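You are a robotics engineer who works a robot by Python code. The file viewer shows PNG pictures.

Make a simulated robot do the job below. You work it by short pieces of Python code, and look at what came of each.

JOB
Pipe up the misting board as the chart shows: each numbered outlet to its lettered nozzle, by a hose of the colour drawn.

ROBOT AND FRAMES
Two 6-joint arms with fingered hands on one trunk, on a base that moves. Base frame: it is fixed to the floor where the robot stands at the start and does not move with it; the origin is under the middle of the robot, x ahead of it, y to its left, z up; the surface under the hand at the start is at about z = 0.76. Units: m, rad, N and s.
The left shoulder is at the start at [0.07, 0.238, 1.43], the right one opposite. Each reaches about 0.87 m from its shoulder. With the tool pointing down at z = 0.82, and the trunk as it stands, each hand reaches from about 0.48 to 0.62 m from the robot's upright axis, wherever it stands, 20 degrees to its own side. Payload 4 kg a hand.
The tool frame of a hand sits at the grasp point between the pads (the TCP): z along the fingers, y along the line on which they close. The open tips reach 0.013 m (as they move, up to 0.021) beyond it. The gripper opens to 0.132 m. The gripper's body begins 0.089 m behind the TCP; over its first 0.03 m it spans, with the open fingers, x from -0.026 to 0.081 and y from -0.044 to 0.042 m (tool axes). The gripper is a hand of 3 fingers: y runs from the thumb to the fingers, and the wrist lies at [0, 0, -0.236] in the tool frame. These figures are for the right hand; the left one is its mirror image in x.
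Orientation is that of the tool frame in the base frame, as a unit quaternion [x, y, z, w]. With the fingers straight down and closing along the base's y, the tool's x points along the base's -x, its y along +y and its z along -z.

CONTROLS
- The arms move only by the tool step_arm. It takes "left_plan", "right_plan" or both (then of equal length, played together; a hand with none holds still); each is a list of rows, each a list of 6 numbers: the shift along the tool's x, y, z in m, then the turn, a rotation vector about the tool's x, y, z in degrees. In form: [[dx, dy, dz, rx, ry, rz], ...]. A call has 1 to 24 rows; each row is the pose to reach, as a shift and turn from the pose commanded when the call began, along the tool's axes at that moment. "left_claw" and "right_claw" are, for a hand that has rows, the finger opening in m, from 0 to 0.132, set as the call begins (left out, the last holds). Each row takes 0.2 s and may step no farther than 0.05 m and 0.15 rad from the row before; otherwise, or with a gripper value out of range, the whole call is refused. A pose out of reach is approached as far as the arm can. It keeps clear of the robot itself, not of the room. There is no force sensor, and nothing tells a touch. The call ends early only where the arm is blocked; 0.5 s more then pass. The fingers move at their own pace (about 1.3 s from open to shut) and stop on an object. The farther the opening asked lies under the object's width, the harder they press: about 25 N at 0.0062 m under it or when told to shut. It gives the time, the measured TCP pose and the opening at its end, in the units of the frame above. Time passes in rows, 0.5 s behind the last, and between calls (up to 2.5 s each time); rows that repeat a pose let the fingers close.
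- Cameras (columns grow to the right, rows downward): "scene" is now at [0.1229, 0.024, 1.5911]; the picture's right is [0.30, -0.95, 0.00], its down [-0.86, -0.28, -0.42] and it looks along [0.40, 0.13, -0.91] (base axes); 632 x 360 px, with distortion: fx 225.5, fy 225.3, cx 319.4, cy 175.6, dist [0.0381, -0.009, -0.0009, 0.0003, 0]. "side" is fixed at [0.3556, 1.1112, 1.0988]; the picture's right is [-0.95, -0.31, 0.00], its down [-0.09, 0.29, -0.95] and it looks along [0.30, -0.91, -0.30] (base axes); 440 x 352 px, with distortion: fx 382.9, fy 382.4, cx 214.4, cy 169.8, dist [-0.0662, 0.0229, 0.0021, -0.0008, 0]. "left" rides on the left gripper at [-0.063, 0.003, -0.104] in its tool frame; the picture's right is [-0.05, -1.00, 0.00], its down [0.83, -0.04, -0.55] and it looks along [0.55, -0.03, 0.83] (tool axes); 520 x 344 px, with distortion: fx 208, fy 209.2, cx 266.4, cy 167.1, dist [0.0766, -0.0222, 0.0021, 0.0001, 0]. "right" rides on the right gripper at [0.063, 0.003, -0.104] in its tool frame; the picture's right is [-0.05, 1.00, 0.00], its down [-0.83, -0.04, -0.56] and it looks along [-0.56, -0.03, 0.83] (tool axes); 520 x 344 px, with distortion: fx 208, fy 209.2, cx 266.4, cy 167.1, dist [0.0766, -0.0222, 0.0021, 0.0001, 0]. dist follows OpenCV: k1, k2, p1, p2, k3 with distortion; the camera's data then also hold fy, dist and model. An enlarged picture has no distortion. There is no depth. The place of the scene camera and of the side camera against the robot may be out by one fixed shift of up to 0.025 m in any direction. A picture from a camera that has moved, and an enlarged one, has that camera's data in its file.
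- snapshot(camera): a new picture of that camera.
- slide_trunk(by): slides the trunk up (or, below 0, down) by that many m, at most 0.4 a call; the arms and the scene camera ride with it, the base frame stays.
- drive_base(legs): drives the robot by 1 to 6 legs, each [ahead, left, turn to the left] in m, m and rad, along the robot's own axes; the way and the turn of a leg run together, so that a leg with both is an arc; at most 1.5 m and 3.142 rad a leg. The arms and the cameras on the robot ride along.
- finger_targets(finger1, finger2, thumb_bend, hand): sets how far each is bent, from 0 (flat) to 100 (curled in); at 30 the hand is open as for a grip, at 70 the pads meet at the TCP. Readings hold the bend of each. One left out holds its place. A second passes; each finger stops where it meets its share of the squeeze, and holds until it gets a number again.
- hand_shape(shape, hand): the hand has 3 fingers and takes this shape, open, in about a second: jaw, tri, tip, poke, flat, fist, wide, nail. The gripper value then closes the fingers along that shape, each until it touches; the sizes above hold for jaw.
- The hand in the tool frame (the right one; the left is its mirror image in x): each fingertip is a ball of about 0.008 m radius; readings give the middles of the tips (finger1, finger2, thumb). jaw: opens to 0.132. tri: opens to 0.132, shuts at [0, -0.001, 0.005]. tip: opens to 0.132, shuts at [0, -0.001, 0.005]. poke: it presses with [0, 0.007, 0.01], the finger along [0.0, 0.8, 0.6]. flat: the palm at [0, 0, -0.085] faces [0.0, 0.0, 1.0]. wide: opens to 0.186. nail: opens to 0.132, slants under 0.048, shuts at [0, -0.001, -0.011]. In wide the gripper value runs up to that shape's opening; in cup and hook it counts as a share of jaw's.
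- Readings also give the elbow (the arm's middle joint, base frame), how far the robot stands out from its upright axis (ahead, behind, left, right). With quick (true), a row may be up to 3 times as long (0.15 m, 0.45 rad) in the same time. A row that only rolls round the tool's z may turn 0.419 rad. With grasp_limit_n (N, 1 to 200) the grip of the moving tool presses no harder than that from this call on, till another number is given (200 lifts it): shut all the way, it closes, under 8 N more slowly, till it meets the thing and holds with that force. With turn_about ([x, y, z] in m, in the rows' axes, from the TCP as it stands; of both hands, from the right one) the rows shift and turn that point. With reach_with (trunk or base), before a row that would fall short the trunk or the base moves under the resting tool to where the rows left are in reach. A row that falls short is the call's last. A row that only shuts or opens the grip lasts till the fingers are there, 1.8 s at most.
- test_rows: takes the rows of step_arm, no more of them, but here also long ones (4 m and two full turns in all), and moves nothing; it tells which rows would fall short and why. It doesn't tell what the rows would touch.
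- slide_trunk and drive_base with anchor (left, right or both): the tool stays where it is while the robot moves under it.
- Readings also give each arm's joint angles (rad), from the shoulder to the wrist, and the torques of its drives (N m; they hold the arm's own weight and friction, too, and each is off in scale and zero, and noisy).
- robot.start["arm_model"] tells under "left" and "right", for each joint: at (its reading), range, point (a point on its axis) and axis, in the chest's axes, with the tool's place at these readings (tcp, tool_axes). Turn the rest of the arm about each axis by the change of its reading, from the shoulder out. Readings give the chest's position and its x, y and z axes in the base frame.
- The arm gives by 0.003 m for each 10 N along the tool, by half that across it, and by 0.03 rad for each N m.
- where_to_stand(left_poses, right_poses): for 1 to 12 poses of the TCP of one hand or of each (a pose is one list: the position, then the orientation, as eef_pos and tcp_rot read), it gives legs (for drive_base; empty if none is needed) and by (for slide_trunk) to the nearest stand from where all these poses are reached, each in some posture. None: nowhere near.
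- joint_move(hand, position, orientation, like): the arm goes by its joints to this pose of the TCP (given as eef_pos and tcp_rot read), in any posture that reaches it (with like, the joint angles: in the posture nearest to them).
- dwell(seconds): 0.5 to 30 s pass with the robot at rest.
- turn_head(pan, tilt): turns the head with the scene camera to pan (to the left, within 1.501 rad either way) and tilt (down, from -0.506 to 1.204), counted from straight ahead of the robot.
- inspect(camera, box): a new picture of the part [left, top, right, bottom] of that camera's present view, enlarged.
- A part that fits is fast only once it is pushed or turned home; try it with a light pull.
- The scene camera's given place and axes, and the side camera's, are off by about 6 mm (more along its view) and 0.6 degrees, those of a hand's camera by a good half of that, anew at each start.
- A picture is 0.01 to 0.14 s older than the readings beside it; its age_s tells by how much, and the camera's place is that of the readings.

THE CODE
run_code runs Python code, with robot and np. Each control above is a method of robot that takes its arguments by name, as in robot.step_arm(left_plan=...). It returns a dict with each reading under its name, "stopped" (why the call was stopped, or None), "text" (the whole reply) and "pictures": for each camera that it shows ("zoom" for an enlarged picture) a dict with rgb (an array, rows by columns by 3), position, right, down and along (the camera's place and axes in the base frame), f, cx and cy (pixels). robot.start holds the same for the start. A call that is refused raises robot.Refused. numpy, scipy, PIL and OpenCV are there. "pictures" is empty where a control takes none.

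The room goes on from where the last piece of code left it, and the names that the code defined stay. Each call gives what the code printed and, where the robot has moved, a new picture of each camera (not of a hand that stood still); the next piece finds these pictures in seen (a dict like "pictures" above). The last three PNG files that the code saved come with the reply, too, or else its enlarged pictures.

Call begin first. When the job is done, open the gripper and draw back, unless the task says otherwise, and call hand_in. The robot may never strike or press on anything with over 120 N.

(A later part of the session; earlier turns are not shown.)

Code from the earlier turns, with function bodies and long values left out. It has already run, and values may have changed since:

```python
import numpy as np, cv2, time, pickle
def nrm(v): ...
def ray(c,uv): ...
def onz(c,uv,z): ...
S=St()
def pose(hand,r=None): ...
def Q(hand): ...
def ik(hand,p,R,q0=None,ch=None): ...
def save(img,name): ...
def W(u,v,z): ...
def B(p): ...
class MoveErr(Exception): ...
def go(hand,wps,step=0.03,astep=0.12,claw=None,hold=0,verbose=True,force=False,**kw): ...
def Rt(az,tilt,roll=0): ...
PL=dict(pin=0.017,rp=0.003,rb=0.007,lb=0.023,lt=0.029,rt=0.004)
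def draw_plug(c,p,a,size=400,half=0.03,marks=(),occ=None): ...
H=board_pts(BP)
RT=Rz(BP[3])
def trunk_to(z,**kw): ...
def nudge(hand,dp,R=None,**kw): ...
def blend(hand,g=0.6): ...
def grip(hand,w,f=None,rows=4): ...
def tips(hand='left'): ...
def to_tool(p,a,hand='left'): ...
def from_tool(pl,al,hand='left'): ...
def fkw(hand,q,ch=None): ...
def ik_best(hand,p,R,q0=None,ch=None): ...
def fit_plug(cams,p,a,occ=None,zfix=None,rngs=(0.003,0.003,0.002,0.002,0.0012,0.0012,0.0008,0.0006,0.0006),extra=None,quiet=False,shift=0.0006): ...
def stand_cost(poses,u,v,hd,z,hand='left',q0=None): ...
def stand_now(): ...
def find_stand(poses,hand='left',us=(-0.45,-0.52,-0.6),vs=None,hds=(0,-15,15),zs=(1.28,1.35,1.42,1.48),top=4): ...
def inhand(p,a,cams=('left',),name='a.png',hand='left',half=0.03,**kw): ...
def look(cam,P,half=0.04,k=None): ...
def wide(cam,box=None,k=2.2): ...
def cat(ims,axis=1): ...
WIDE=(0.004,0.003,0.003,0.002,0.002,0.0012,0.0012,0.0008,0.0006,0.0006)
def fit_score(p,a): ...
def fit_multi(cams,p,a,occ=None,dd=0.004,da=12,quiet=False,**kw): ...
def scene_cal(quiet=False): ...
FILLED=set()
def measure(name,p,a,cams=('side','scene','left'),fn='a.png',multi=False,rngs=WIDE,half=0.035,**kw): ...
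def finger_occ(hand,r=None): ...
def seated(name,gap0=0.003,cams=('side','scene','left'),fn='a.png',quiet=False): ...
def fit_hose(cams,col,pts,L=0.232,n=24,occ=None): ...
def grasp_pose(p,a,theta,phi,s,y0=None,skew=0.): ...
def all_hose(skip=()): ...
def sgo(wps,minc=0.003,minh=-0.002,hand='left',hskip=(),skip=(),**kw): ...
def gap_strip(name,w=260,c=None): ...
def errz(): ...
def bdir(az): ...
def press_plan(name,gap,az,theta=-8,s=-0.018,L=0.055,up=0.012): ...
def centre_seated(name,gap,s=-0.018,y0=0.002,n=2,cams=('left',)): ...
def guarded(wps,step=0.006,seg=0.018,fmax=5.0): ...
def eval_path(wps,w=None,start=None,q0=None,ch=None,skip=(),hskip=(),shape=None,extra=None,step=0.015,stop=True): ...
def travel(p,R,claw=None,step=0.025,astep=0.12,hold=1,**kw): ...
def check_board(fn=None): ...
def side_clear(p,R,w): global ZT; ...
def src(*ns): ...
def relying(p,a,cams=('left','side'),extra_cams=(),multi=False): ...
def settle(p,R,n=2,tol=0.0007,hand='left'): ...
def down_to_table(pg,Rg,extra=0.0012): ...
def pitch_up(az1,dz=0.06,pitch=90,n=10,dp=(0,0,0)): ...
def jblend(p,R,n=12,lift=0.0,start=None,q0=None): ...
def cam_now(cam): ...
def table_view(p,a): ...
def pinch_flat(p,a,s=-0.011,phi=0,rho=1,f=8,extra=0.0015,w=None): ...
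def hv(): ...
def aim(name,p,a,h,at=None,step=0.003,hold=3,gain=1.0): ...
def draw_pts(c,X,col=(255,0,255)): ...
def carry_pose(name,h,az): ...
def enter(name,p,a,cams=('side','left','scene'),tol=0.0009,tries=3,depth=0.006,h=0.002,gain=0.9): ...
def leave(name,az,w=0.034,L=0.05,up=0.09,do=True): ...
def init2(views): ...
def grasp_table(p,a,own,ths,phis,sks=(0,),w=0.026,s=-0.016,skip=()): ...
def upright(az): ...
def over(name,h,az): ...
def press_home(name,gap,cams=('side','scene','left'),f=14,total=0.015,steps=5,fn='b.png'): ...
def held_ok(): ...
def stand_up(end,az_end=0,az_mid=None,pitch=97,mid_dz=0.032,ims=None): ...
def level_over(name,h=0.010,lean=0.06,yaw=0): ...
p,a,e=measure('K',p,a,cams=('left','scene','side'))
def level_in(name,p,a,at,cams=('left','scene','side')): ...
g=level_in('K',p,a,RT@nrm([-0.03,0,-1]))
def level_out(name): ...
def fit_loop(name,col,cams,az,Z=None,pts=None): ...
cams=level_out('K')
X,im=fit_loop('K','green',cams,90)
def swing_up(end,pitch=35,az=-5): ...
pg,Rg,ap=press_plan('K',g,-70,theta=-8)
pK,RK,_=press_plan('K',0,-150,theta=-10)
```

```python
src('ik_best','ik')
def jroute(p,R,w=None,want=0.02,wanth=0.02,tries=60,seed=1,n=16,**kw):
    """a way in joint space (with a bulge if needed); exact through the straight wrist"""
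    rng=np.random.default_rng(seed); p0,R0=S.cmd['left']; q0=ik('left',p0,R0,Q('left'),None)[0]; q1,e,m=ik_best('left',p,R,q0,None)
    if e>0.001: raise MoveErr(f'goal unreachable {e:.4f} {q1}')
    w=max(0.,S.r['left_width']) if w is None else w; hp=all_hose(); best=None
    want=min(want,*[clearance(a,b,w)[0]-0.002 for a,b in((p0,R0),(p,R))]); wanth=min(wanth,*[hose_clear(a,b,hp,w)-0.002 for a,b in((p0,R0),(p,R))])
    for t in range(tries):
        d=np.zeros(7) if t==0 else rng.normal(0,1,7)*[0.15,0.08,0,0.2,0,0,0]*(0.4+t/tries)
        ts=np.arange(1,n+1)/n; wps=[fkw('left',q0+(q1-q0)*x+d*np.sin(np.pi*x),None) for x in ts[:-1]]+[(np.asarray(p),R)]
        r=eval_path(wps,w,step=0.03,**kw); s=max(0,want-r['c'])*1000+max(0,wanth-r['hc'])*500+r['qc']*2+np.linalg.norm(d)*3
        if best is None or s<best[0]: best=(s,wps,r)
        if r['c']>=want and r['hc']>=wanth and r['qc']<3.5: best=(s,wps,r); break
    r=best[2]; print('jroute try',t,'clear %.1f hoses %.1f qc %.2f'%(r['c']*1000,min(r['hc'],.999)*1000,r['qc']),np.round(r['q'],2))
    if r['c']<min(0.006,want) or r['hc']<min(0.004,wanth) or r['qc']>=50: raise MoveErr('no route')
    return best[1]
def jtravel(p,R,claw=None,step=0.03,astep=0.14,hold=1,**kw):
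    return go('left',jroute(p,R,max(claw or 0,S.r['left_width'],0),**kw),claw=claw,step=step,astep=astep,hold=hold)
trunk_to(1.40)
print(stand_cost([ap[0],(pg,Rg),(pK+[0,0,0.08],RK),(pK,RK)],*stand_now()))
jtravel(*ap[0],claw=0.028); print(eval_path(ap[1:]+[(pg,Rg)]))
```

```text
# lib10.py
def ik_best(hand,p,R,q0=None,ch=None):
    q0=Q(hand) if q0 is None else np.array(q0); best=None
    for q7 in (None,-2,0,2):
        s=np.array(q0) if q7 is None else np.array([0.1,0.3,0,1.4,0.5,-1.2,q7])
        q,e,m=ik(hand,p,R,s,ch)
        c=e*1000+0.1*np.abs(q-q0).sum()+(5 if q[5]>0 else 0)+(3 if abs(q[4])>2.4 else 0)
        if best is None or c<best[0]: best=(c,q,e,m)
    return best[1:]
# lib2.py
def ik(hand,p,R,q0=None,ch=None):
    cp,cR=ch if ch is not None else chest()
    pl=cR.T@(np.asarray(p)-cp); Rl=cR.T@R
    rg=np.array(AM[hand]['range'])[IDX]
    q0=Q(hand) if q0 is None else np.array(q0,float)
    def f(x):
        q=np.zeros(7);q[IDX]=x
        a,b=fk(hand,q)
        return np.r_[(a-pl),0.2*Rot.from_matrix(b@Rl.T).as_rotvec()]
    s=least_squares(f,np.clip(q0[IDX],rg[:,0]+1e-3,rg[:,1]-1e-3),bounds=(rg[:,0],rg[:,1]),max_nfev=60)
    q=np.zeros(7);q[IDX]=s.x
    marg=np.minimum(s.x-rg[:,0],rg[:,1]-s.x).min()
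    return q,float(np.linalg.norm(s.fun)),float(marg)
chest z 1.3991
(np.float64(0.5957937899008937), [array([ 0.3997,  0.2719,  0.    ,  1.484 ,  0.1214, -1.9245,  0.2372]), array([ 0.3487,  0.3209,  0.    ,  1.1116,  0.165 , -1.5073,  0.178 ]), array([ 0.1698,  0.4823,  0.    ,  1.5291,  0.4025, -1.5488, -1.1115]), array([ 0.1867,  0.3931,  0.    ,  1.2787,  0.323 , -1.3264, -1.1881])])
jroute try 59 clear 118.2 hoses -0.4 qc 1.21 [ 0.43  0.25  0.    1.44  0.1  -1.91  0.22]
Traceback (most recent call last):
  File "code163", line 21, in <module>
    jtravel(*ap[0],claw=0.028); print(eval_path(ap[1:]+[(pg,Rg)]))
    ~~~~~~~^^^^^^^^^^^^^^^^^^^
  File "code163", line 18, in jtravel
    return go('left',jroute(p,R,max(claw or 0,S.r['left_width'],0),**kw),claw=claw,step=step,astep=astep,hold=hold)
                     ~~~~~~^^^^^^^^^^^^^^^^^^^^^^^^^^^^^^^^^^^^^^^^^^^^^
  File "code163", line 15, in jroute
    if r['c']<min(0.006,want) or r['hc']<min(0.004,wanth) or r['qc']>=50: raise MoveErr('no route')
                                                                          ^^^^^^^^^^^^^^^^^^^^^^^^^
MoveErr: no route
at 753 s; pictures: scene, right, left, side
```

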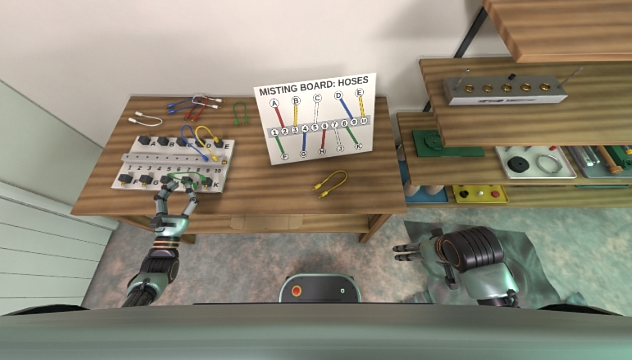

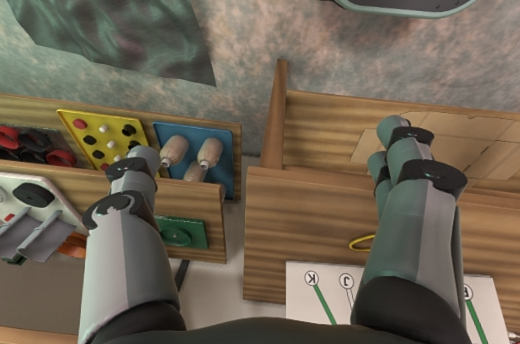

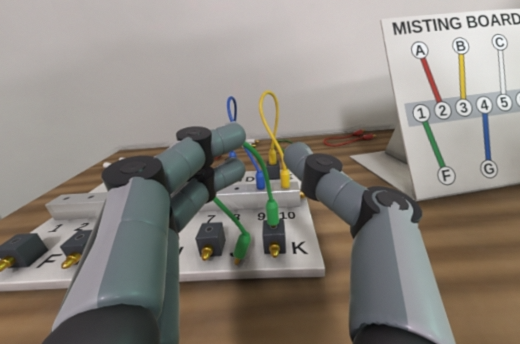

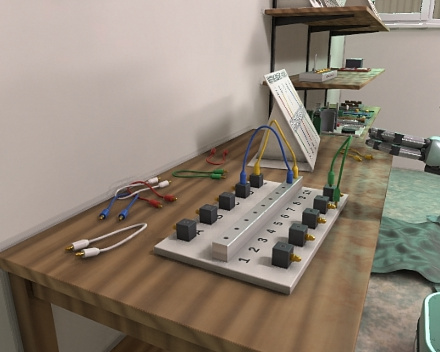

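```python
p0,R0=S.cmd['left']; sgo((p0+RT@np.array([-0.05,-0.01,0.04]),R0),step=0.025)
jtravel(*ap[0],claw=0.028); print(eval_path(ap[1:]+[(pg,Rg)]))
def regrasp(name,g,pg,Rg,ap,f=8):
    r=eval_path(ap[1:]+[(pg,Rg)],skip=(name,))
    if r['c']<0.002 or r['qc']>=50: raise MoveErr('bad path')
    go('left',ap[1:]+[(pg,Rg)],step=0.015,hold=3,verbose=False)
    im=centre_seated(name,g); grip('left',0,f=f,rows=7)
    g,p,a=seated(name,g,cams=('side','left','scene'),fn=None); S.pl,S.al=to_tool(p,a); print(np.round(S.pl*1000,1),S.al)
    save(cat([im]+[draw_plug(c_,p,a,400,occ=finger_occ('left')) for c_ in S.fc]),'a.png')
scene_cal(quiet=True)
regrasp('K',g,pg,Rg,ap)
```

```text
left B [-0.2395 -0.1353  0.9677] err mm [-1.6 -0.8  2.1] deg [0.08 0.07 0.08] w 0.0216 q [-0.66  0.51  0.    1.51  0.45  0.85  1.51]
jroute try 16 clear 90.0 hoses 39.1 qc 1.18 [ 0.43  0.25  0.    1.44  0.1  -1.91  0.22]
Traceback (most recent call last):
  File "code164", line 2, in <module>
    jtravel(*ap[0],claw=0.028); print(eval_path(ap[1:]+[(pg,Rg)]))
    ~~~~~~~^^^^^^^^^^^^^^^^^^^
  File "code163", line 18, in jtravel
    return go('left',jroute(p,R,max(claw or 0,S.r['left_width'],0),**kw),claw=claw,step=step,astep=astep,hold=hold)
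MoveErr: STOPPED None ["left hand out of reach, approached as far as the arm can: row 9 (row 9: the arm can't take that pose from this posture; short by 0.005 m and 0.017 rad)"] at [0.4041 0.2078 0.9772]
at 757 s; pictures: scene, left, side
```

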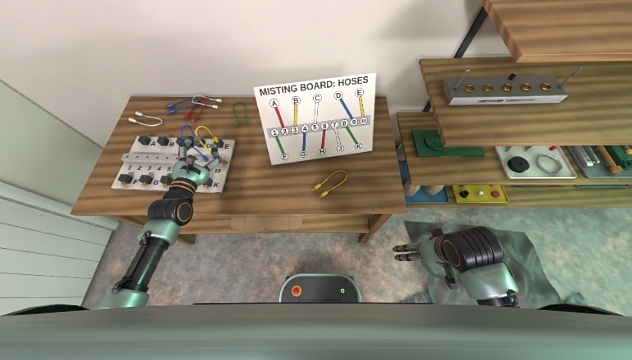

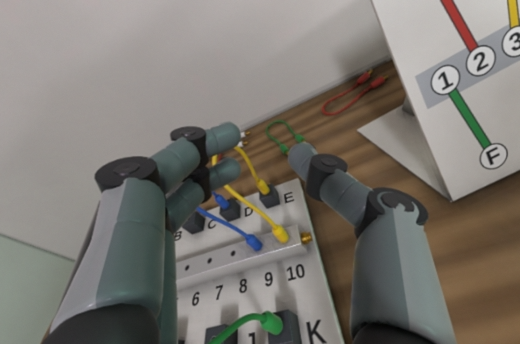

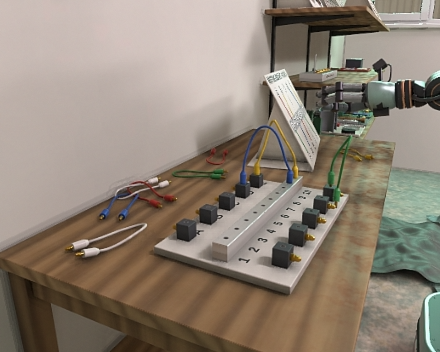

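```python
print(np.round(Q('left'),2),B(pose('left')[0]))
def jtravel(p,R,claw=None,step=0.03,astep=0.14,hold=1,**kw):
    for k in range(4):
        try: return go('left',jroute(p,R,max(claw or 0,S.r['left_width'],0),**kw),claw=claw,step=step,astep=astep,hold=hold)
        except MoveErr as e:
            if "can't take that pose" not in str(e) or k==3: raise
            print('stalled at',np.round(Q('left'),2))
jtravel(*ap[0],claw=0.028)
def regrasp(name,g,pg,Rg,ap,f=8):
    r=eval_path(ap[1:]+[(pg,Rg)],skip=(name,)); print('clear %.1f hoses %.1f qc %.1f'%(r['c']*1000,min(r['hc'],1)*1000,r['qc']))
    if r['c']<0.002 or r['qc']>=50: raise MoveErr('bad path')
    go('left',ap[1:]+[(pg,Rg)],step=0.015,hold=3,verbose=False)
    im=centre_seated(name,g); grip('left',0,f=f,rows=7)
    g,p,a=seated(name,g,cams=('side','left','scene'),fn=None); S.pl,S.al=to_tool(p,a); print(np.round(S.pl*1000,1),S.al)
    save(cat([im]+[draw_plug(c_,p,a,400,occ=finger_occ('left')) for c_ in S.fc]),'a.png')
scene_cal(quiet=True)
regrasp('K',g,pg,Rg,ap)
```

```text
[-0.3   0.4   0.    1.68  0.53  0.02  0.94] [-0.0691 -0.1955  0.9772]
jroute try 6 clear 82.8 hoses 21.5 qc 0.75 [ 0.43  0.26  0.    1.45  0.1  -1.92  0.23]
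left B [-0.0943 -0.1811  0.9655] err mm [0.  0.1 1. ] deg [-0.08 -0.11  0.23] w 0.0273 q [ 0.42  0.26  0.    1.47  0.11 -1.93  0.23]
clear 15.0 hoses 8.6 qc 0.0
  off [1.1 0.5 0.2] [(33, 51)]
  off [0.  1.4 1.8] [(34, 51)]
  off [-0.  -0.9 -1.6] [(35, 51)]
grip 0.006 [70.0, 69.0, 68.0] [[-12.4, 8.7, 4.8], [11.8, 10.0, 6.0], [-0.1, -10.8, 3.8]]
K gap mm 6.35 axis [-0.055 -0.012 -0.998] xy [0.6 0.2] [(28, 33), (15, 27), (16, 18)]
[-2.7  1.2 19.2] [-0.1323 -0.0573  0.9895]
at 768 s; pictures: scene, left, side, a.png
```

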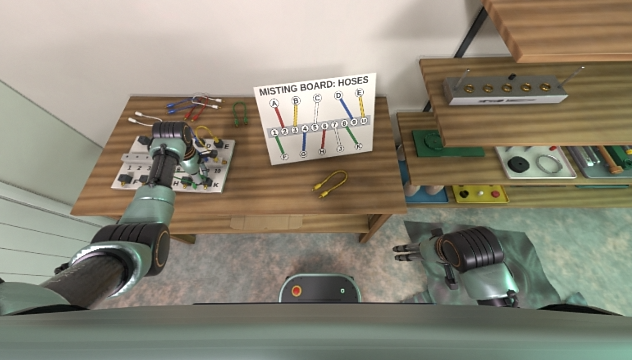

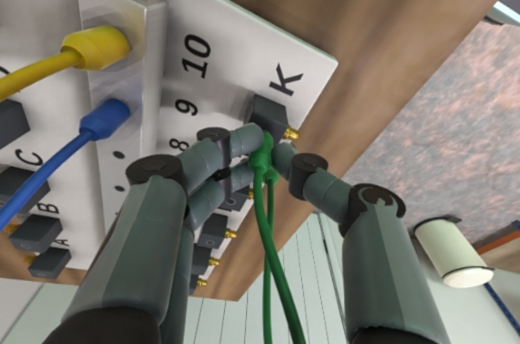

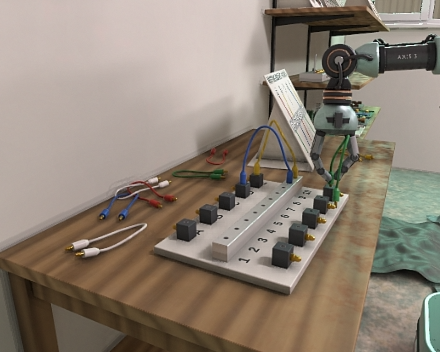

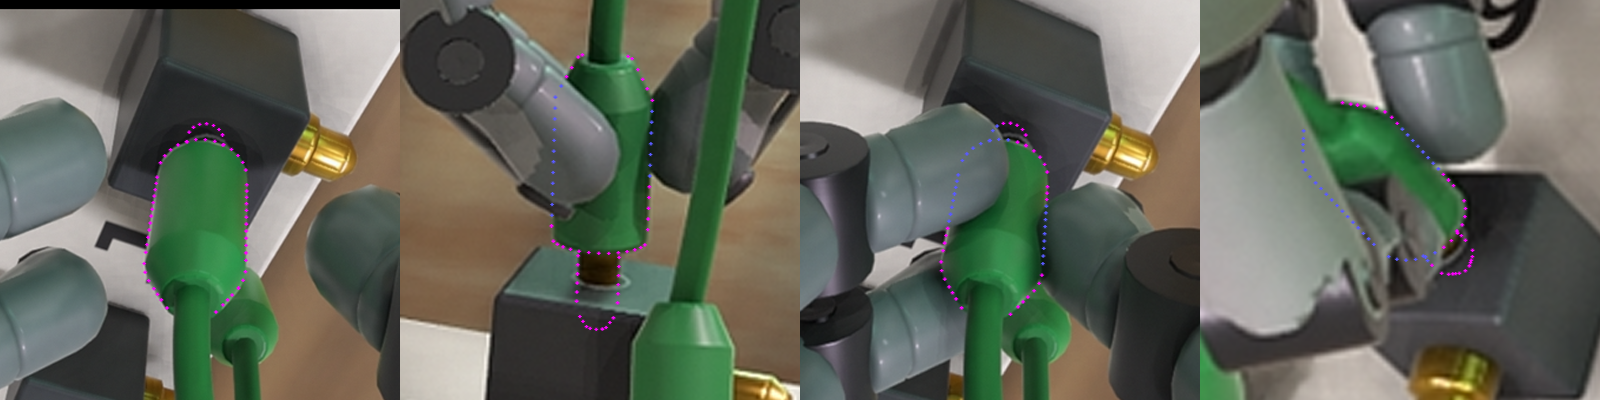

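```python
def extract(dz=0.072):
    blend('left',0.8); z0=errz()
    for k in range(2):
        nudge('left',[0,0,0.005],step=0.002,hold=1,verbose=False)
        if errz()-z0<-0.005: raise MoveErr('plug holds fast')
    nudge('left',[0,0,dz-0.01],step=0.012,hold=2,verbose=False); HOSES.pop('cur',None)
    p,a=from_tool(S.pl,S.al); return inhand(p,a,cams=('side','left','scene'),name=None,rngs=WIDE)
def carry(name,az,h=0.07,via=()):
    w=list(via)+[carry_pose(name,h,az)]; r=eval_path(w+[carry_pose(name,-0.014,az)],w=0.006,skip=(name,)); print('clear %.1f hoses %.1f qc %.1f'%(r['c']*1000,min(r['hc'],1)*1000,r['qc']),np.round(r['q'],2))
    if r['c']<0.001 or r['qc']>=50: raise MoveErr('bad path')
    go('left',w,step=0.02,astep=0.08,hold=8,verbose=False)
    go('left',carry_pose(name,0.011,az),step=0.008,hold=3,verbose=False)
    p,a=from_tool(S.pl,S.al); return measure(name,p,a,cams=('side','left','scene'),fn=None)
p,a=extract()
p,a,e=carry('K',-155)
save(cat([look(k,H['K']+RT@np.array([0.03,0.015,0.04]),0.08)['rgb'] for k in('side','scene')]),'b.png')
g,p,a=enter('K',p,a,depth=0.007)
```

```text
plug B [-0.1081 -0.1263  0.8839] axis [-0.029 -0.047 -0.998] inl [(46, 52), (22, 38), (32, 35)] shift [[0.0, -0.2], [-0.2, 0.1]]
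tool p [-3.   1.9 20.5] a [-0.1697 -0.043   0.9846] theta 10.1 z at x=0: 3.1
tips s [-14.2 -17.7 -16.4] r [13.4 14.8 13.4]
clear 4.3 hoses 58.4 qc 0.0 [ 0.21  0.41  0.    1.23  0.4  -1.29 -1.31]
plug B [-0.1099 -0.1294  0.8355] axis [ 0.085  0.038 -0.996] inl [(20, 50), (20, 32), (20, 28)] shift [[-0.3, 0.0], [-0.2, 0.1]]
tip-hole mm [ 0.37 -1.37 15.41] tilt 5.3 holes [2, 1, 3]
plug B [-0.1093 -0.1252  0.8199] axis [-0.017  0.027 -0.999] inl [(25, 53), (10, 34), (23, 26)] shift [[-0.3, 0.0], [-0.2, 0.2]]
tip-hole mm [-0.48  2.66 -0.23] tilt 1.8 holes [2, 0, 1]
plug B [-0.1084 -0.1285  0.8211] axis [-0.023 -0.028 -0.999] inl [(25, 50), (14, 32), (19, 24)] shift [[-0.2, 0.3], [-0.1, 0.2]]
tip-hole mm [ 0.29 -1.39  0.97] tilt 2.1 holes [2, 0, 2]
plug B [-0.1084 -0.126   0.8222] axis [-0.062 -0.02  -0.998] inl [(26, 51), (16, 33), (23, 32)] shift [[-0.2, 0.1], [-0.2, 0.1]]
tip-hole mm [-0.22  1.23  2.07] tilt 3.7 holes [2, 0, 2]
lag change 1.9 [[-12.4, 8.7, 4.8], [11.9, 9.3, 5.0], [0.2, -10.7, 2.9]]
K gap mm 11.04 axis [-0.031  0.034 -0.999] xy [ 0.8 -0.3] [(20, 32), (10, 32), (22, 23)]
slip in hand mm [-2.8  0.6 -2.4]
at 787 s; pictures: scene, left, side, b.png, a.png
```

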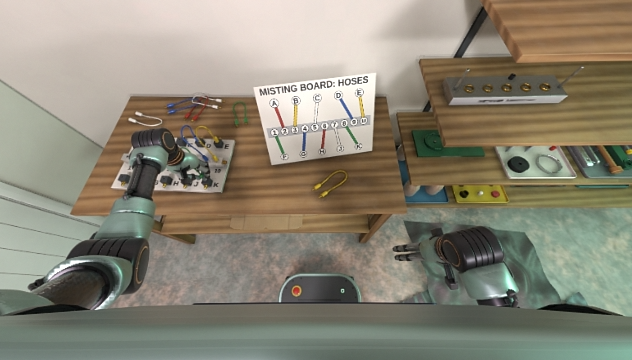

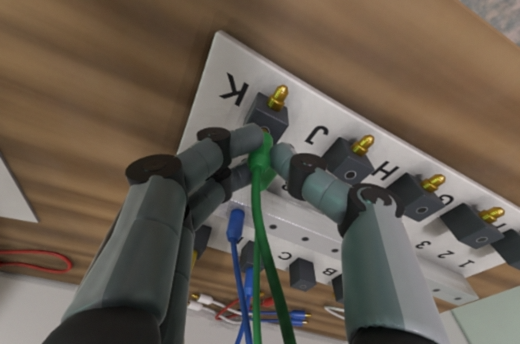

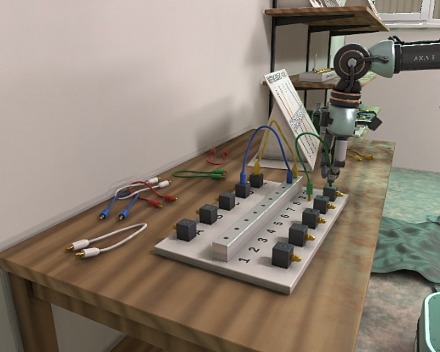

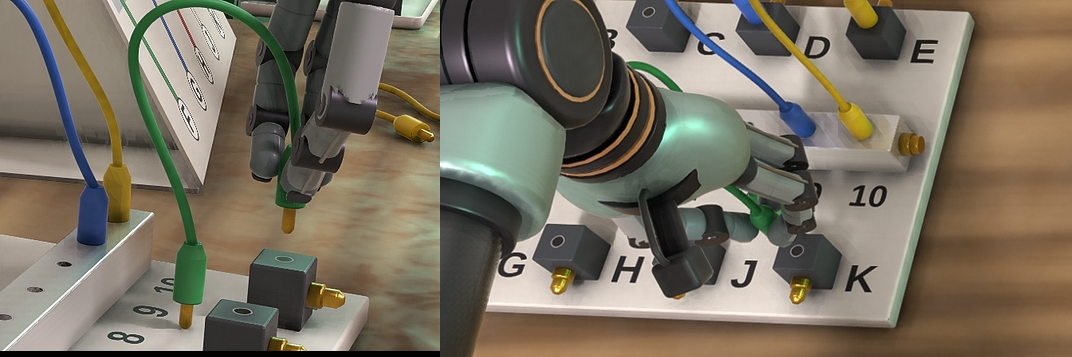

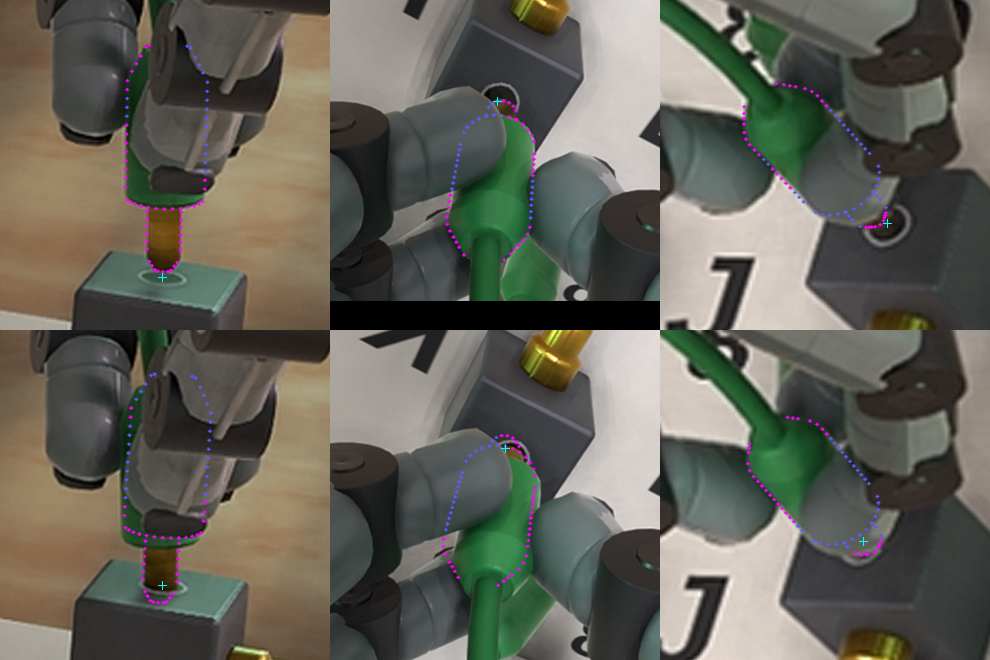

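```python
nudge('left',[0,0,-0.004],step=0.002,hold=2,verbose=False); i0=gap_strip('K',200)
print('tips above top',np.round((tips('left')[:,2]-H['K'][2])*1000,1),errz())
grip('left',0.014,rows=4); blend('left',0.5)
zt=min(tips('left')[:,2])-H['K'][2]; print(zt)
nudge('left',[0,0,0.0225-zt],step=0.003,hold=2,verbose=False); i1=gap_strip('K',200)
im=centre_seated('K',0.0062,s=-0.0175,n=1)
save(cat([i0,i1,im]),'a.png')
press_home('K',0.006)
```

```text
tips above top [21.5 23.2 23.6] 0.004529266511367647
grip 0.0147 [66.0, 66.0, 66.0] [[-12.5, 14.5, 4.9], [11.9, 14.9, 4.7], [0.5, -14.9, 4.3]]
0.019363165078777
  off [ 0.2  0.6 -0.8] [(33, 44)]
grip 0.0055 [69.0, 70.0, 68.0] [[-12.1, 10.2, 4.9], [12.4, 8.0, 4.2], [-0.3, -9.9, 3.2]]
  down 0.0 mm  F [ 1.   0.4 -4.1] [[-12.1, 10.2, 4.9], [11.8, 8.7, 4.3], [0.4, -9.5, 3.2]]
  down 0.5 mm  F [ 1.1  0.5 -7.5] [[-12.1, 10.2, 4.9], [11.8, 8.7, 4.3], [0.4, -9.5, 3.2]]
  down 3.5 mm  F [  2.6   0.1 -11.8] [[-12.1, 10.2, 4.9], [11.8, 8.7, 4.3], [0.4, -9.5, 3.2]]
  down 4.3 mm  F [  3.7  -0.1 -14.7] [[-12.1, 10.2, 4.9], [12.4, 6.9, 3.5], [0.4, -9.5, 3.2]]
  down 9.9 mm  F [  4.5  -0.2 -15. ] [[-12.1, 10.2, 4.9], [12.4, 6.9, 3.5], [0.4, -9.5, 3.2]]
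K gap mm -2.49 axis [-0.094 -0.038 -0.995] xy [-0.2  0. ] [(5, 8), (20, 20), (14, 22)]
lag 5.7 plug in tool [-2.5  3.6 19.8] tips above top [11.9 15.1 13.7]
at 800 s; pictures: scene, left, side, a.png, b.png
```

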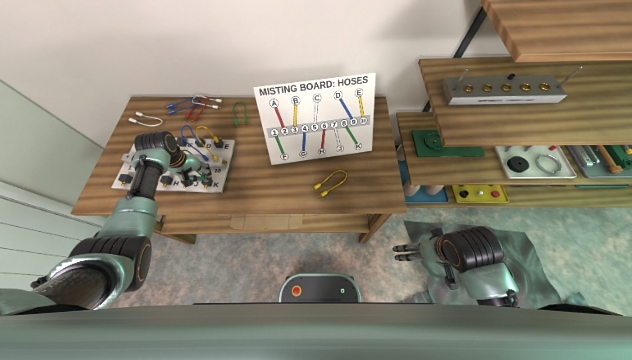

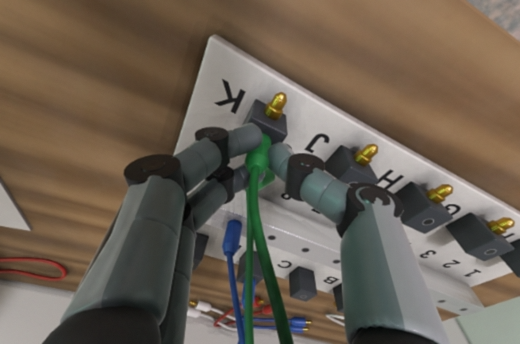

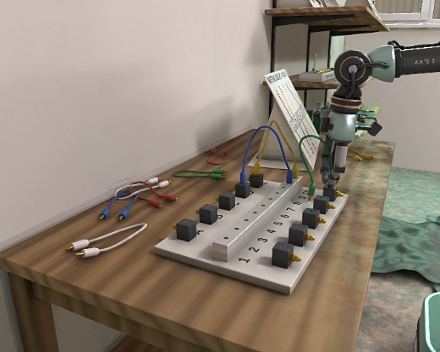

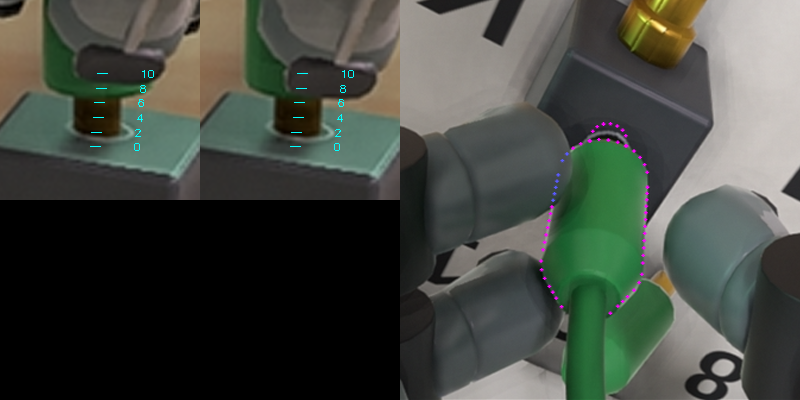

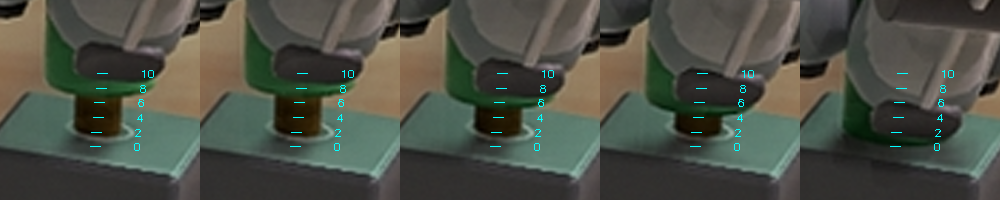

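```python
nudge('left',[0,0,-0.002],step=0.001,hold=2,verbose=False); i0=gap_strip('K',200)
_=leave('K',-155)
i1=gap_strip('K',200); _=check_board()
P=H['K']+RT@np.array([0.035,0.015,0.04]); cd,cs_,cl=look('side',P,0.085),look('scene',P,0.085),wide('left',k=1.3)
save(cat([cd['rgb'],cs_['rgb'],cl['rgb'],cat([i0,i1],0)]),'a.png'); print(cd['rgb'].shape,cs_['rgb'].shape)
```

```text
grip 0.0344 [59.0, 60.0, 60.0] [[-10.8, 25.8, 5.1], [12.6, 24.9, 5.3], [-0.2, -25.8, 3.8]]
leave clear 14.4 hoses 61.4 qc 0.0
lag 0.004070235616827085
lag 0.002258317958127223
board shift [-14.1  20.1] turn -2.65 [(13, [0.0, -0.0])]
(351, 440, 3) (357, 632, 3)
at 809 s; pictures: scene, left, side, a.png
```

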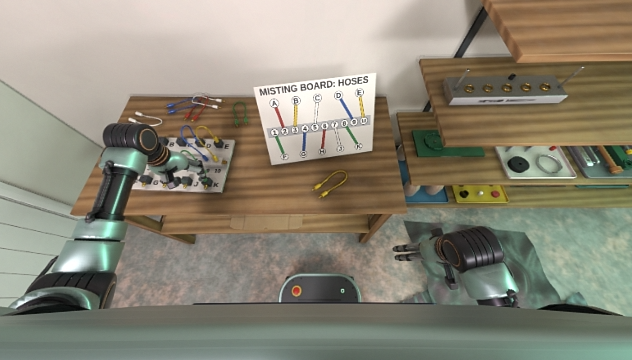

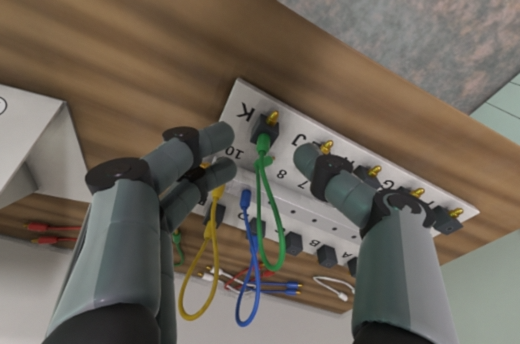

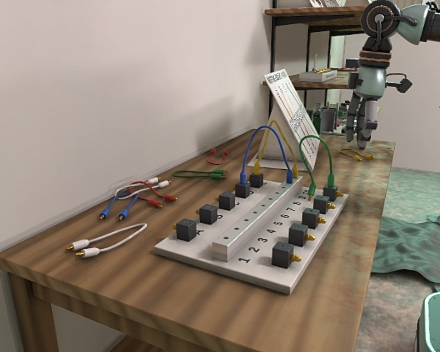

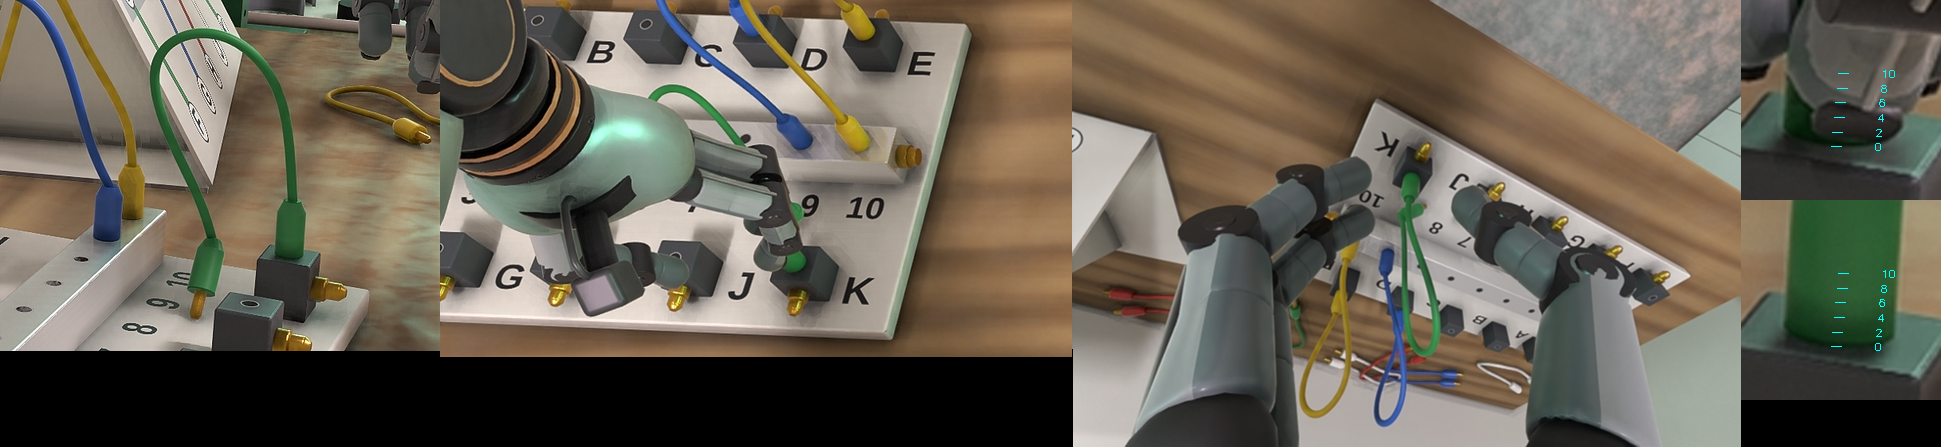

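```python
def loose_end(name,col,tip_px,rear_px,cd,az,guess_z=0.7765,cams=('side','scene','left')):
    """first guess from the side picture: the pin tip stands on the board"""
    t=onz(cd,tip_px,guess_z); o,d=ray(cd,rear_px); b=(t-o)@d; disc=0.042**2-np.linalg.norm(o+d*b-t)**2
    best=None; oc=finger_occ('left'); cs=[look(k,t+[0,0,0.018],0.035) for k in cams]
    for sg in(-1,0,1):
        r=o+d*(b+sg*np.sqrt(max(disc,0))); a=nrm(t-r); p=t-a*PL['pin']
        try: p,a=fit_plug(cs,p,a,occ=oc,rngs=WIDE,shift=0.0008,quiet=True); s=fit_score(p,a)
        except Exception: continue
        if best is None or s>best[0]: best=(s,p,a)
    p,a=fit_multi(cs,best[1],best[2],occ=oc,dd=0.002,da=8,shift=0.0008); im=cat([draw_plug(c_,p,a,330,occ=oc) for c_ in S.fc])
    P=(H[name]+p)/2+[0,0,0.055]; cams=[look('side',P,0.085),look('scene',P,0.085),wide('left',k=1.3)]
    X,im2=fit_loop(name,col,cams,az,Z=p-a*0.028); save(cat([im,im2],0),'a.png'); print(np.round(B(X[::6]),3))
    return p,a,X
X,_=fit_loop('K','green',[cd,cs_,cl],25,Z=onz(cd,(209,240),0.815))
travel(W(-0.17,0.02,0.93),Rt(-35,25),hold=2)
p2,a2,X=loose_end('K','green',(194,318),(210,240),cd,25)
```

```text
route try 0 clear 72.3 hoses 30.9 qc 0.00 [-0.09  1.04  0.    1.24  1.47 -1.07  0.53]
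left B [-0.1712  0.0211  0.9297] err mm [-1.2  1.1 -0.3] deg [-0.11 -0.17  0.13] w 0.0344 q [-0.12  1.05  0.    1.26  1.49 -1.05  0.54]
score 7.64 plug B [-0.0721 -0.1044  0.7875] axis [ 0.027  0.599 -0.8  ] inl [(61, 67), (51, 59), (36, 66)] shift [[-0.2, 0.3], [0.4, -0.2]]
[[-0.109 -0.127  0.834]
 [-0.104 -0.128  0.864]
 [-0.091 -0.139  0.89 ]
 [-0.074 -0.127  0.911]
 [-0.054 -0.104  0.915]
 [-0.045 -0.096  0.889]
 [-0.054 -0.105  0.86 ]
 [-0.066 -0.112  0.833]]
at 815 s; pictures: scene, left, side, a.png
```

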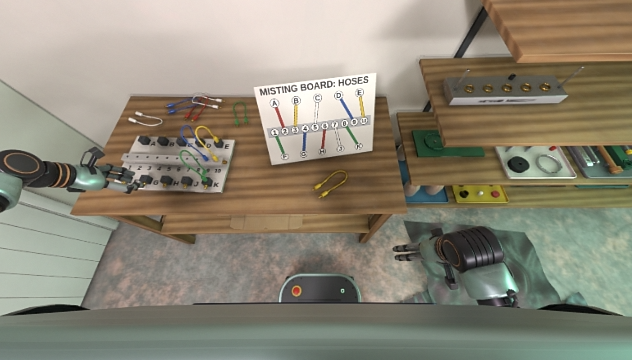

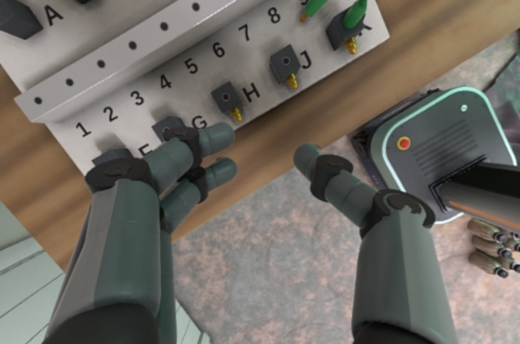

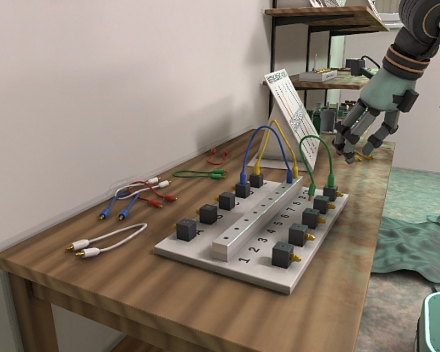

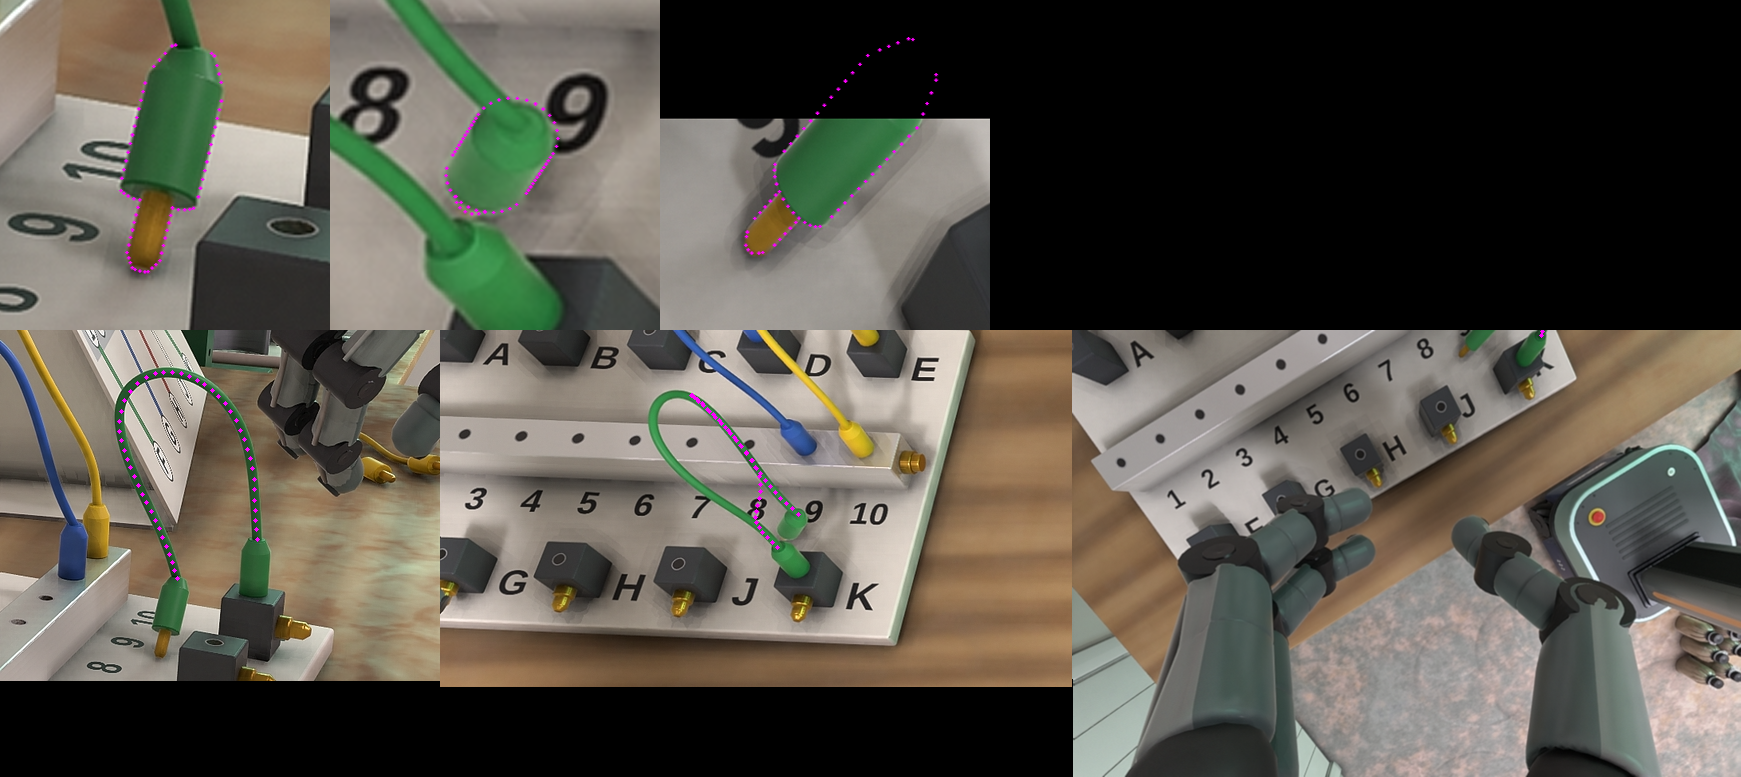

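```python
P=(H['K']+p2)/2+[0,0,0.055]; cams=[look('side',P,0.085),look('scene',P,0.085)]
X,im=fit_loop('K','green',cams,25,pts=[H['K']+[0,0,0.028],W(-0.105,-0.119,0.868),W(-0.088,-0.098,0.905),W(-0.06,-0.088,0.915),W(-0.045,-0.096,0.889),W(-0.054,-0.105,0.86),p2-a2*0.028]); save(im,'a.png'); print(np.round(B(X[::6]),3))
cur=HOSES.pop('cur')
G_=grasp_table(p2,a2,cur[:-3],(-40,-30,-20,-10,0,10,20,30,40),range(-180,180,15),sks=(0,12,-12),w=0.022)
```

```text
[[-0.109 -0.127  0.834]
 [-0.105 -0.122  0.865]
 [-0.1   -0.108  0.893]
 [-0.085 -0.094  0.916]
 [-0.056 -0.089  0.918]
 [-0.045 -0.096  0.891]
 [-0.053 -0.104  0.862]
 [-0.066 -0.112  0.834]]
0 th 0 phi -165 skew 0 clear 3.4 own 1.6 others 27.2 z [ 0.03  0.6  -0.8 ] y [ 0.26 -0.78 -0.57]
1 th 10 phi -165 skew -12 clear 4.4 own 1.4 others 14.6 z [-0.08  0.38 -0.92] y [ 0.28 -0.88 -0.39]
2 th -10 phi -15 skew 12 clear 5.4 own -3.2 others 14.5 z [-0.19  0.46 -0.87] y [0.22 0.88 0.41]
3 th 0 phi -180 skew 0 clear 2.8 own -2.0 others 37.7 z [ 0.03  0.6  -0.8 ] y [ 0.  -0.8 -0.6]
4 th 10 phi -180 skew -12 clear 4.3 own -4.4 others 17.3 z [-0.14  0.41 -0.9 ] y [ 0.03 -0.91 -0.42]
5 th 0 phi -180 skew -12 clear 2.7 own -0.9 others 32.2 z [ 0.03  0.42 -0.91] y [-0.01 -0.91 -0.42]
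6 th 10 phi -180 skew 0 clear 3.7 own -6.4 others 26.9 z [-0.15  0.59 -0.79] y [ 0.  -0.8 -0.6]
7 th 0 phi -165 skew -12 clear 5.7 own -6.0 others 23.6 z [ 0.08  0.42 -0.9 ] y [ 0.25 -0.88 -0.39]
8 th 20 phi 0 skew 12 clear 5.1 own -4.7 others 34.9 z [ 0.36  0.38 -0.85] y [0.08 0.9  0.43]
9 th -10 phi -15 skew 0 clear 1.9 own -1.9 others 14.6 z [-0.14  0.63 -0.76] y [0.26 0.77 0.58]
at 815 s; pictures: a.png
```

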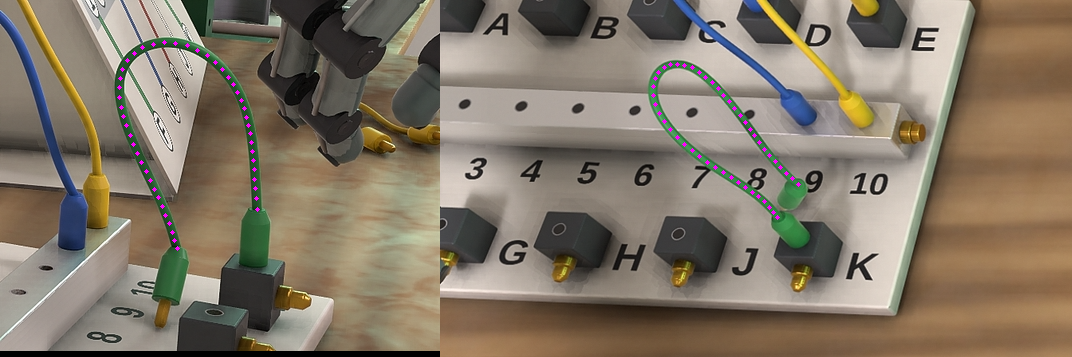

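```python
def in_loop(p,R,X,w=0.004):
    """how many of the three digits pass through the loop X (closed below its two ends)"""
    L=np.vstack([X[0]-[0,0,0.03],X]); c=L.mean(0); yt=0.0075+w/2; n=[]
    for x,sg in[(-0.012,1),(0.012,1),(0,-1)]:
        t=np.array([x,sg*yt,0.005]); J=[t,t+[0,sg*0.012,-0.016],np.array([x,sg*(0.045+0.4*(yt-0.015)),-0.042]),np.array([x,sg*0.032,-0.09]),np.array([0,0,-0.12])]
        J=[p+R@j for j in J]; k=0
        A=np.repeat(c[None],len(L),0); B_=L; C=np.roll(L,-1,0); e1=B_-A; e2=C-A
        for a_,b_ in zip(J[:-1],J[1:]):
            d=b_-a_; h=np.cross(d,e2); det=(e1*h).sum(1)+1e-18; s=a_-A; u=(s*h).sum(1)/det; q=np.cross(s,e1); v=(q@d)/det; tt=(e2*q).sum(1)/det
            k+=int(np.sign(det[(u>=0)&(v>=0)&(u+v<=1)&(tt>=0)&(tt<1)]).sum())
        n.append(abs(k))
    return n
def grasp_table(p,a,X,ths,phis,sks=(0,),w=0.024,s=-0.016,skip=(),top=10,allow_loop=False):
    sp=hand_spheres(w); oth=all_hose(); out=[]; own=X[:-3]
    for th in ths:
        for ph in phis:
            for sk in sks:
                pg,Rg=grasp_pose(p,a,th,ph,s,skew=sk); c=clearance(pg,Rg,sp=sp,skip=skip)[0]
                if c<0: continue
                c=min([c]+[clearance(pg-Rg[:,2]*b,Rg,sp=sp,skip=skip)[0] for b in(0.01,0.02,0.03,0.045)]); hc=min(hose_clear(pg-Rg[:,2]*b,Rg,own,sp=sp) for b in (0,0.015,0.03,0.05,0.08)); ho=hose_clear(pg,Rg,oth,sp=sp)
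                nl=sum(in_loop(pg,Rg,X))
                out.append((min(c,0.004)*1000+min(hc,0.005)*300+min(ho,0.004)*150-abs(sk)*0.05-abs(th)*0.02-(0 if allow_loop else 3*nl),c,hc,ho,th,ph,sk,pg,Rg,nl))
    out.sort(key=lambda t:-t[0])
    for i,o in enumerate(out[:top]): print(i,'th %d phi %d skew %d'%o[4:7],'clear %.1f own %.1f others %.1f loop %d'%(o[1]*1000,o[2]*1000,min(o[3],0.099)*1000,o[9]),'z',np.round(o[8][:,2]@RT,2),'y',np.round(o[8][:,1]@RT,2))
    return out
G_=grasp_table(p2,a2,cur,(-50,-40,-30,-20,-10,0,10,20,30,40,50),range(-180,180,12),sks=(0,10,-10,20,-20,30,-30),w=0.022,top=14)
```

```text
0 th -10 phi -144 skew -30 clear 5.5 own 3.0 others 25.4 loop 0 z [ 0.44  0.25 -0.86] y [ 0.43 -0.9  -0.05]
1 th 0 phi -132 skew -30 clear 7.3 own 1.7 others 19.4 loop 0 z [ 0.39  0.25 -0.89] y [ 0.63 -0.77  0.07]
2 th -10 phi -132 skew -30 clear 3.1 own 2.7 others 23.4 loop 0 z [ 0.49  0.33 -0.81] y [ 0.57 -0.82  0.02]
3 th 30 phi 24 skew 30 clear 4.5 own 0.8 others 41.9 loop 0 z [ 0.62  0.22 -0.76] y [-0.11  0.98  0.19]
4 th -10 phi -144 skew -20 clear 4.5 own -3.8 others 22.1 loop 0 z [ 0.36  0.4  -0.84] y [ 0.5  -0.85 -0.2 ]
5 th 0 phi -144 skew -20 clear 6.5 own -4.5 others 14.5 loop 0 z [ 0.23  0.34 -0.91] y [ 0.54 -0.82 -0.17]
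6 th 0 phi -132 skew -20 clear 5.1 own -4.9 others 12.2 loop 0 z [ 0.28  0.38 -0.88] y [ 0.69 -0.72 -0.09]
7 th 10 phi -120 skew -30 clear 4.0 own -2.6 others 18.4 loop 0 z [ 0.38  0.2  -0.9 ] y [ 0.78 -0.59  0.2 ]
8 th -10 phi -156 skew -20 clear 4.7 own -4.7 others 26.9 loop 0 z [ 0.31  0.35 -0.88] y [ 0.32 -0.91 -0.25]
9 th 10 phi -132 skew -20 clear 4.9 own -5.0 others 6.1 loop 0 z [ 0.17  0.27 -0.95] y [ 0.73 -0.68 -0.07]
10 th 0 phi -144 skew -30 clear 9.1 own -4.0 others 19.6 loop 0 z [ 0.32  0.19 -0.93] y [ 0.5  -0.87 -0.01]
11 th 10 phi -132 skew -30 clear 7.9 own -3.7 others 15.1 loop 0 z [ 0.29  0.15 -0.94] y [ 0.69 -0.72  0.1 ]
12 th 0 phi -168 skew 0 clear 3.7 own 1.5 others 29.3 loop 1 z [ 0.03  0.6  -0.8 ] y [ 0.21 -0.79 -0.58]
13 th -20 phi -144 skew -30 clear 1.3 own 6.4 others 30.9 loop 0 z [ 0.56  0.29 -0.78] y [ 0.36 -0.93 -0.1 ]
at 815 s; pictures: none, as the robot has not moved
```

```python
def socket_table(name,azs,ths=(-8,0,8),w=0.026):
    for az in azs: print(az,[(th,round(float(clearance(*press_plan(name,0.0,az,theta=th)[:2],w)[0])*1000),round(float(hose_clear(*press_plan(name,0.0,az,theta=th)[:2],all_hose(),w))*1000)) for th in ths])
socket_table('8',(-60,-45,-30,-15,0,15,30))
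pg,Rg=grasp_pose(p2,a2,3,-168,-0.0165); print(clearance(pg,Rg,0.022),hose_clear(pg,Rg,cur[:-3],0.022))
p8,R8,_=press_plan('8',0,-30,theta=3)
ps=[(pg-Rg[:,2]*0.08,Rg),(pg,Rg),(p8+[0,0,0.07],Rt(-170,0)),(p8+[0,0,0.07],Rt(-100,0)),(p8+[0,0,0.07],R8),(p8,R8)]
print(stand_cost(ps,*stand_now()))
st=find_stand(ps,us=(-0.52,-0.57,-0.62),vs=(-0.45,-0.55,-0.62),hds=(0,),zs=(1.34,1.40),top=3)
```

```text
-60 [(-8, 9, -18), (0, 8, -10), (8, 6, 3)]
-45 [(-8, 9, -19), (0, 8, -8), (8, 6, 7)]
-30 [(-8, 3, -16), (0, 5, -3), (8, 6, 9)]
-15 [(-8, -2, -13), (0, -1, -1), (8, 0, 2)]
0 [(-8, -3, -14), (0, -3, -9), (8, -3, -7)]
15 [(-8, 0, -14), (0, -1, -6), (8, -2, -9)]
30 [(-8, 6, -16), (0, 5, -4), (8, 3, -1)]
(np.float64(0.004689967231055535), 14) 0.004451485456926753
(np.float64(72.8083855976955), [array([0.4475, 0.0239, 0.    , 1.0133, 2.5307, 1.5036, 1.8384]), array([0.5688, 0.0993, 0.    , 0.5915, 2.5544, 1.2224, 1.9623]), array([1.0748, 0.2366, 0.    , 0.0349, 2.8623, 1.1486, 1.6593]), array([1.0748, 0.2367, 0.    , 0.0349, 2.8623, 1.1488, 2.8809]), array([1.1353, 0.304 , 0.    , 0.0349, 2.8623, 1.297 , 3.002 ]), array([1.0242, 0.2798, 0.    , 0.0349, 2.8623, 1.1203, 3.002 ])])
0.28 0.0 (-0.57, -0.62, 0.0, 1.34) [ 0.7   0.55  0.    0.58  0.47 -1.35  0.53]
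0.34 0.0 (-0.52, -0.62, 0.0, 1.4) [ 0.5   0.56  0.    0.67  0.56 -1.26  0.53]
0.38 0.0 (-0.52, -0.62, 0.0, 1.34) [ 0.4   0.64  0.    0.97  0.63 -1.45  0.65]
at 815 s; pictures: none, as the robot has not moved
```

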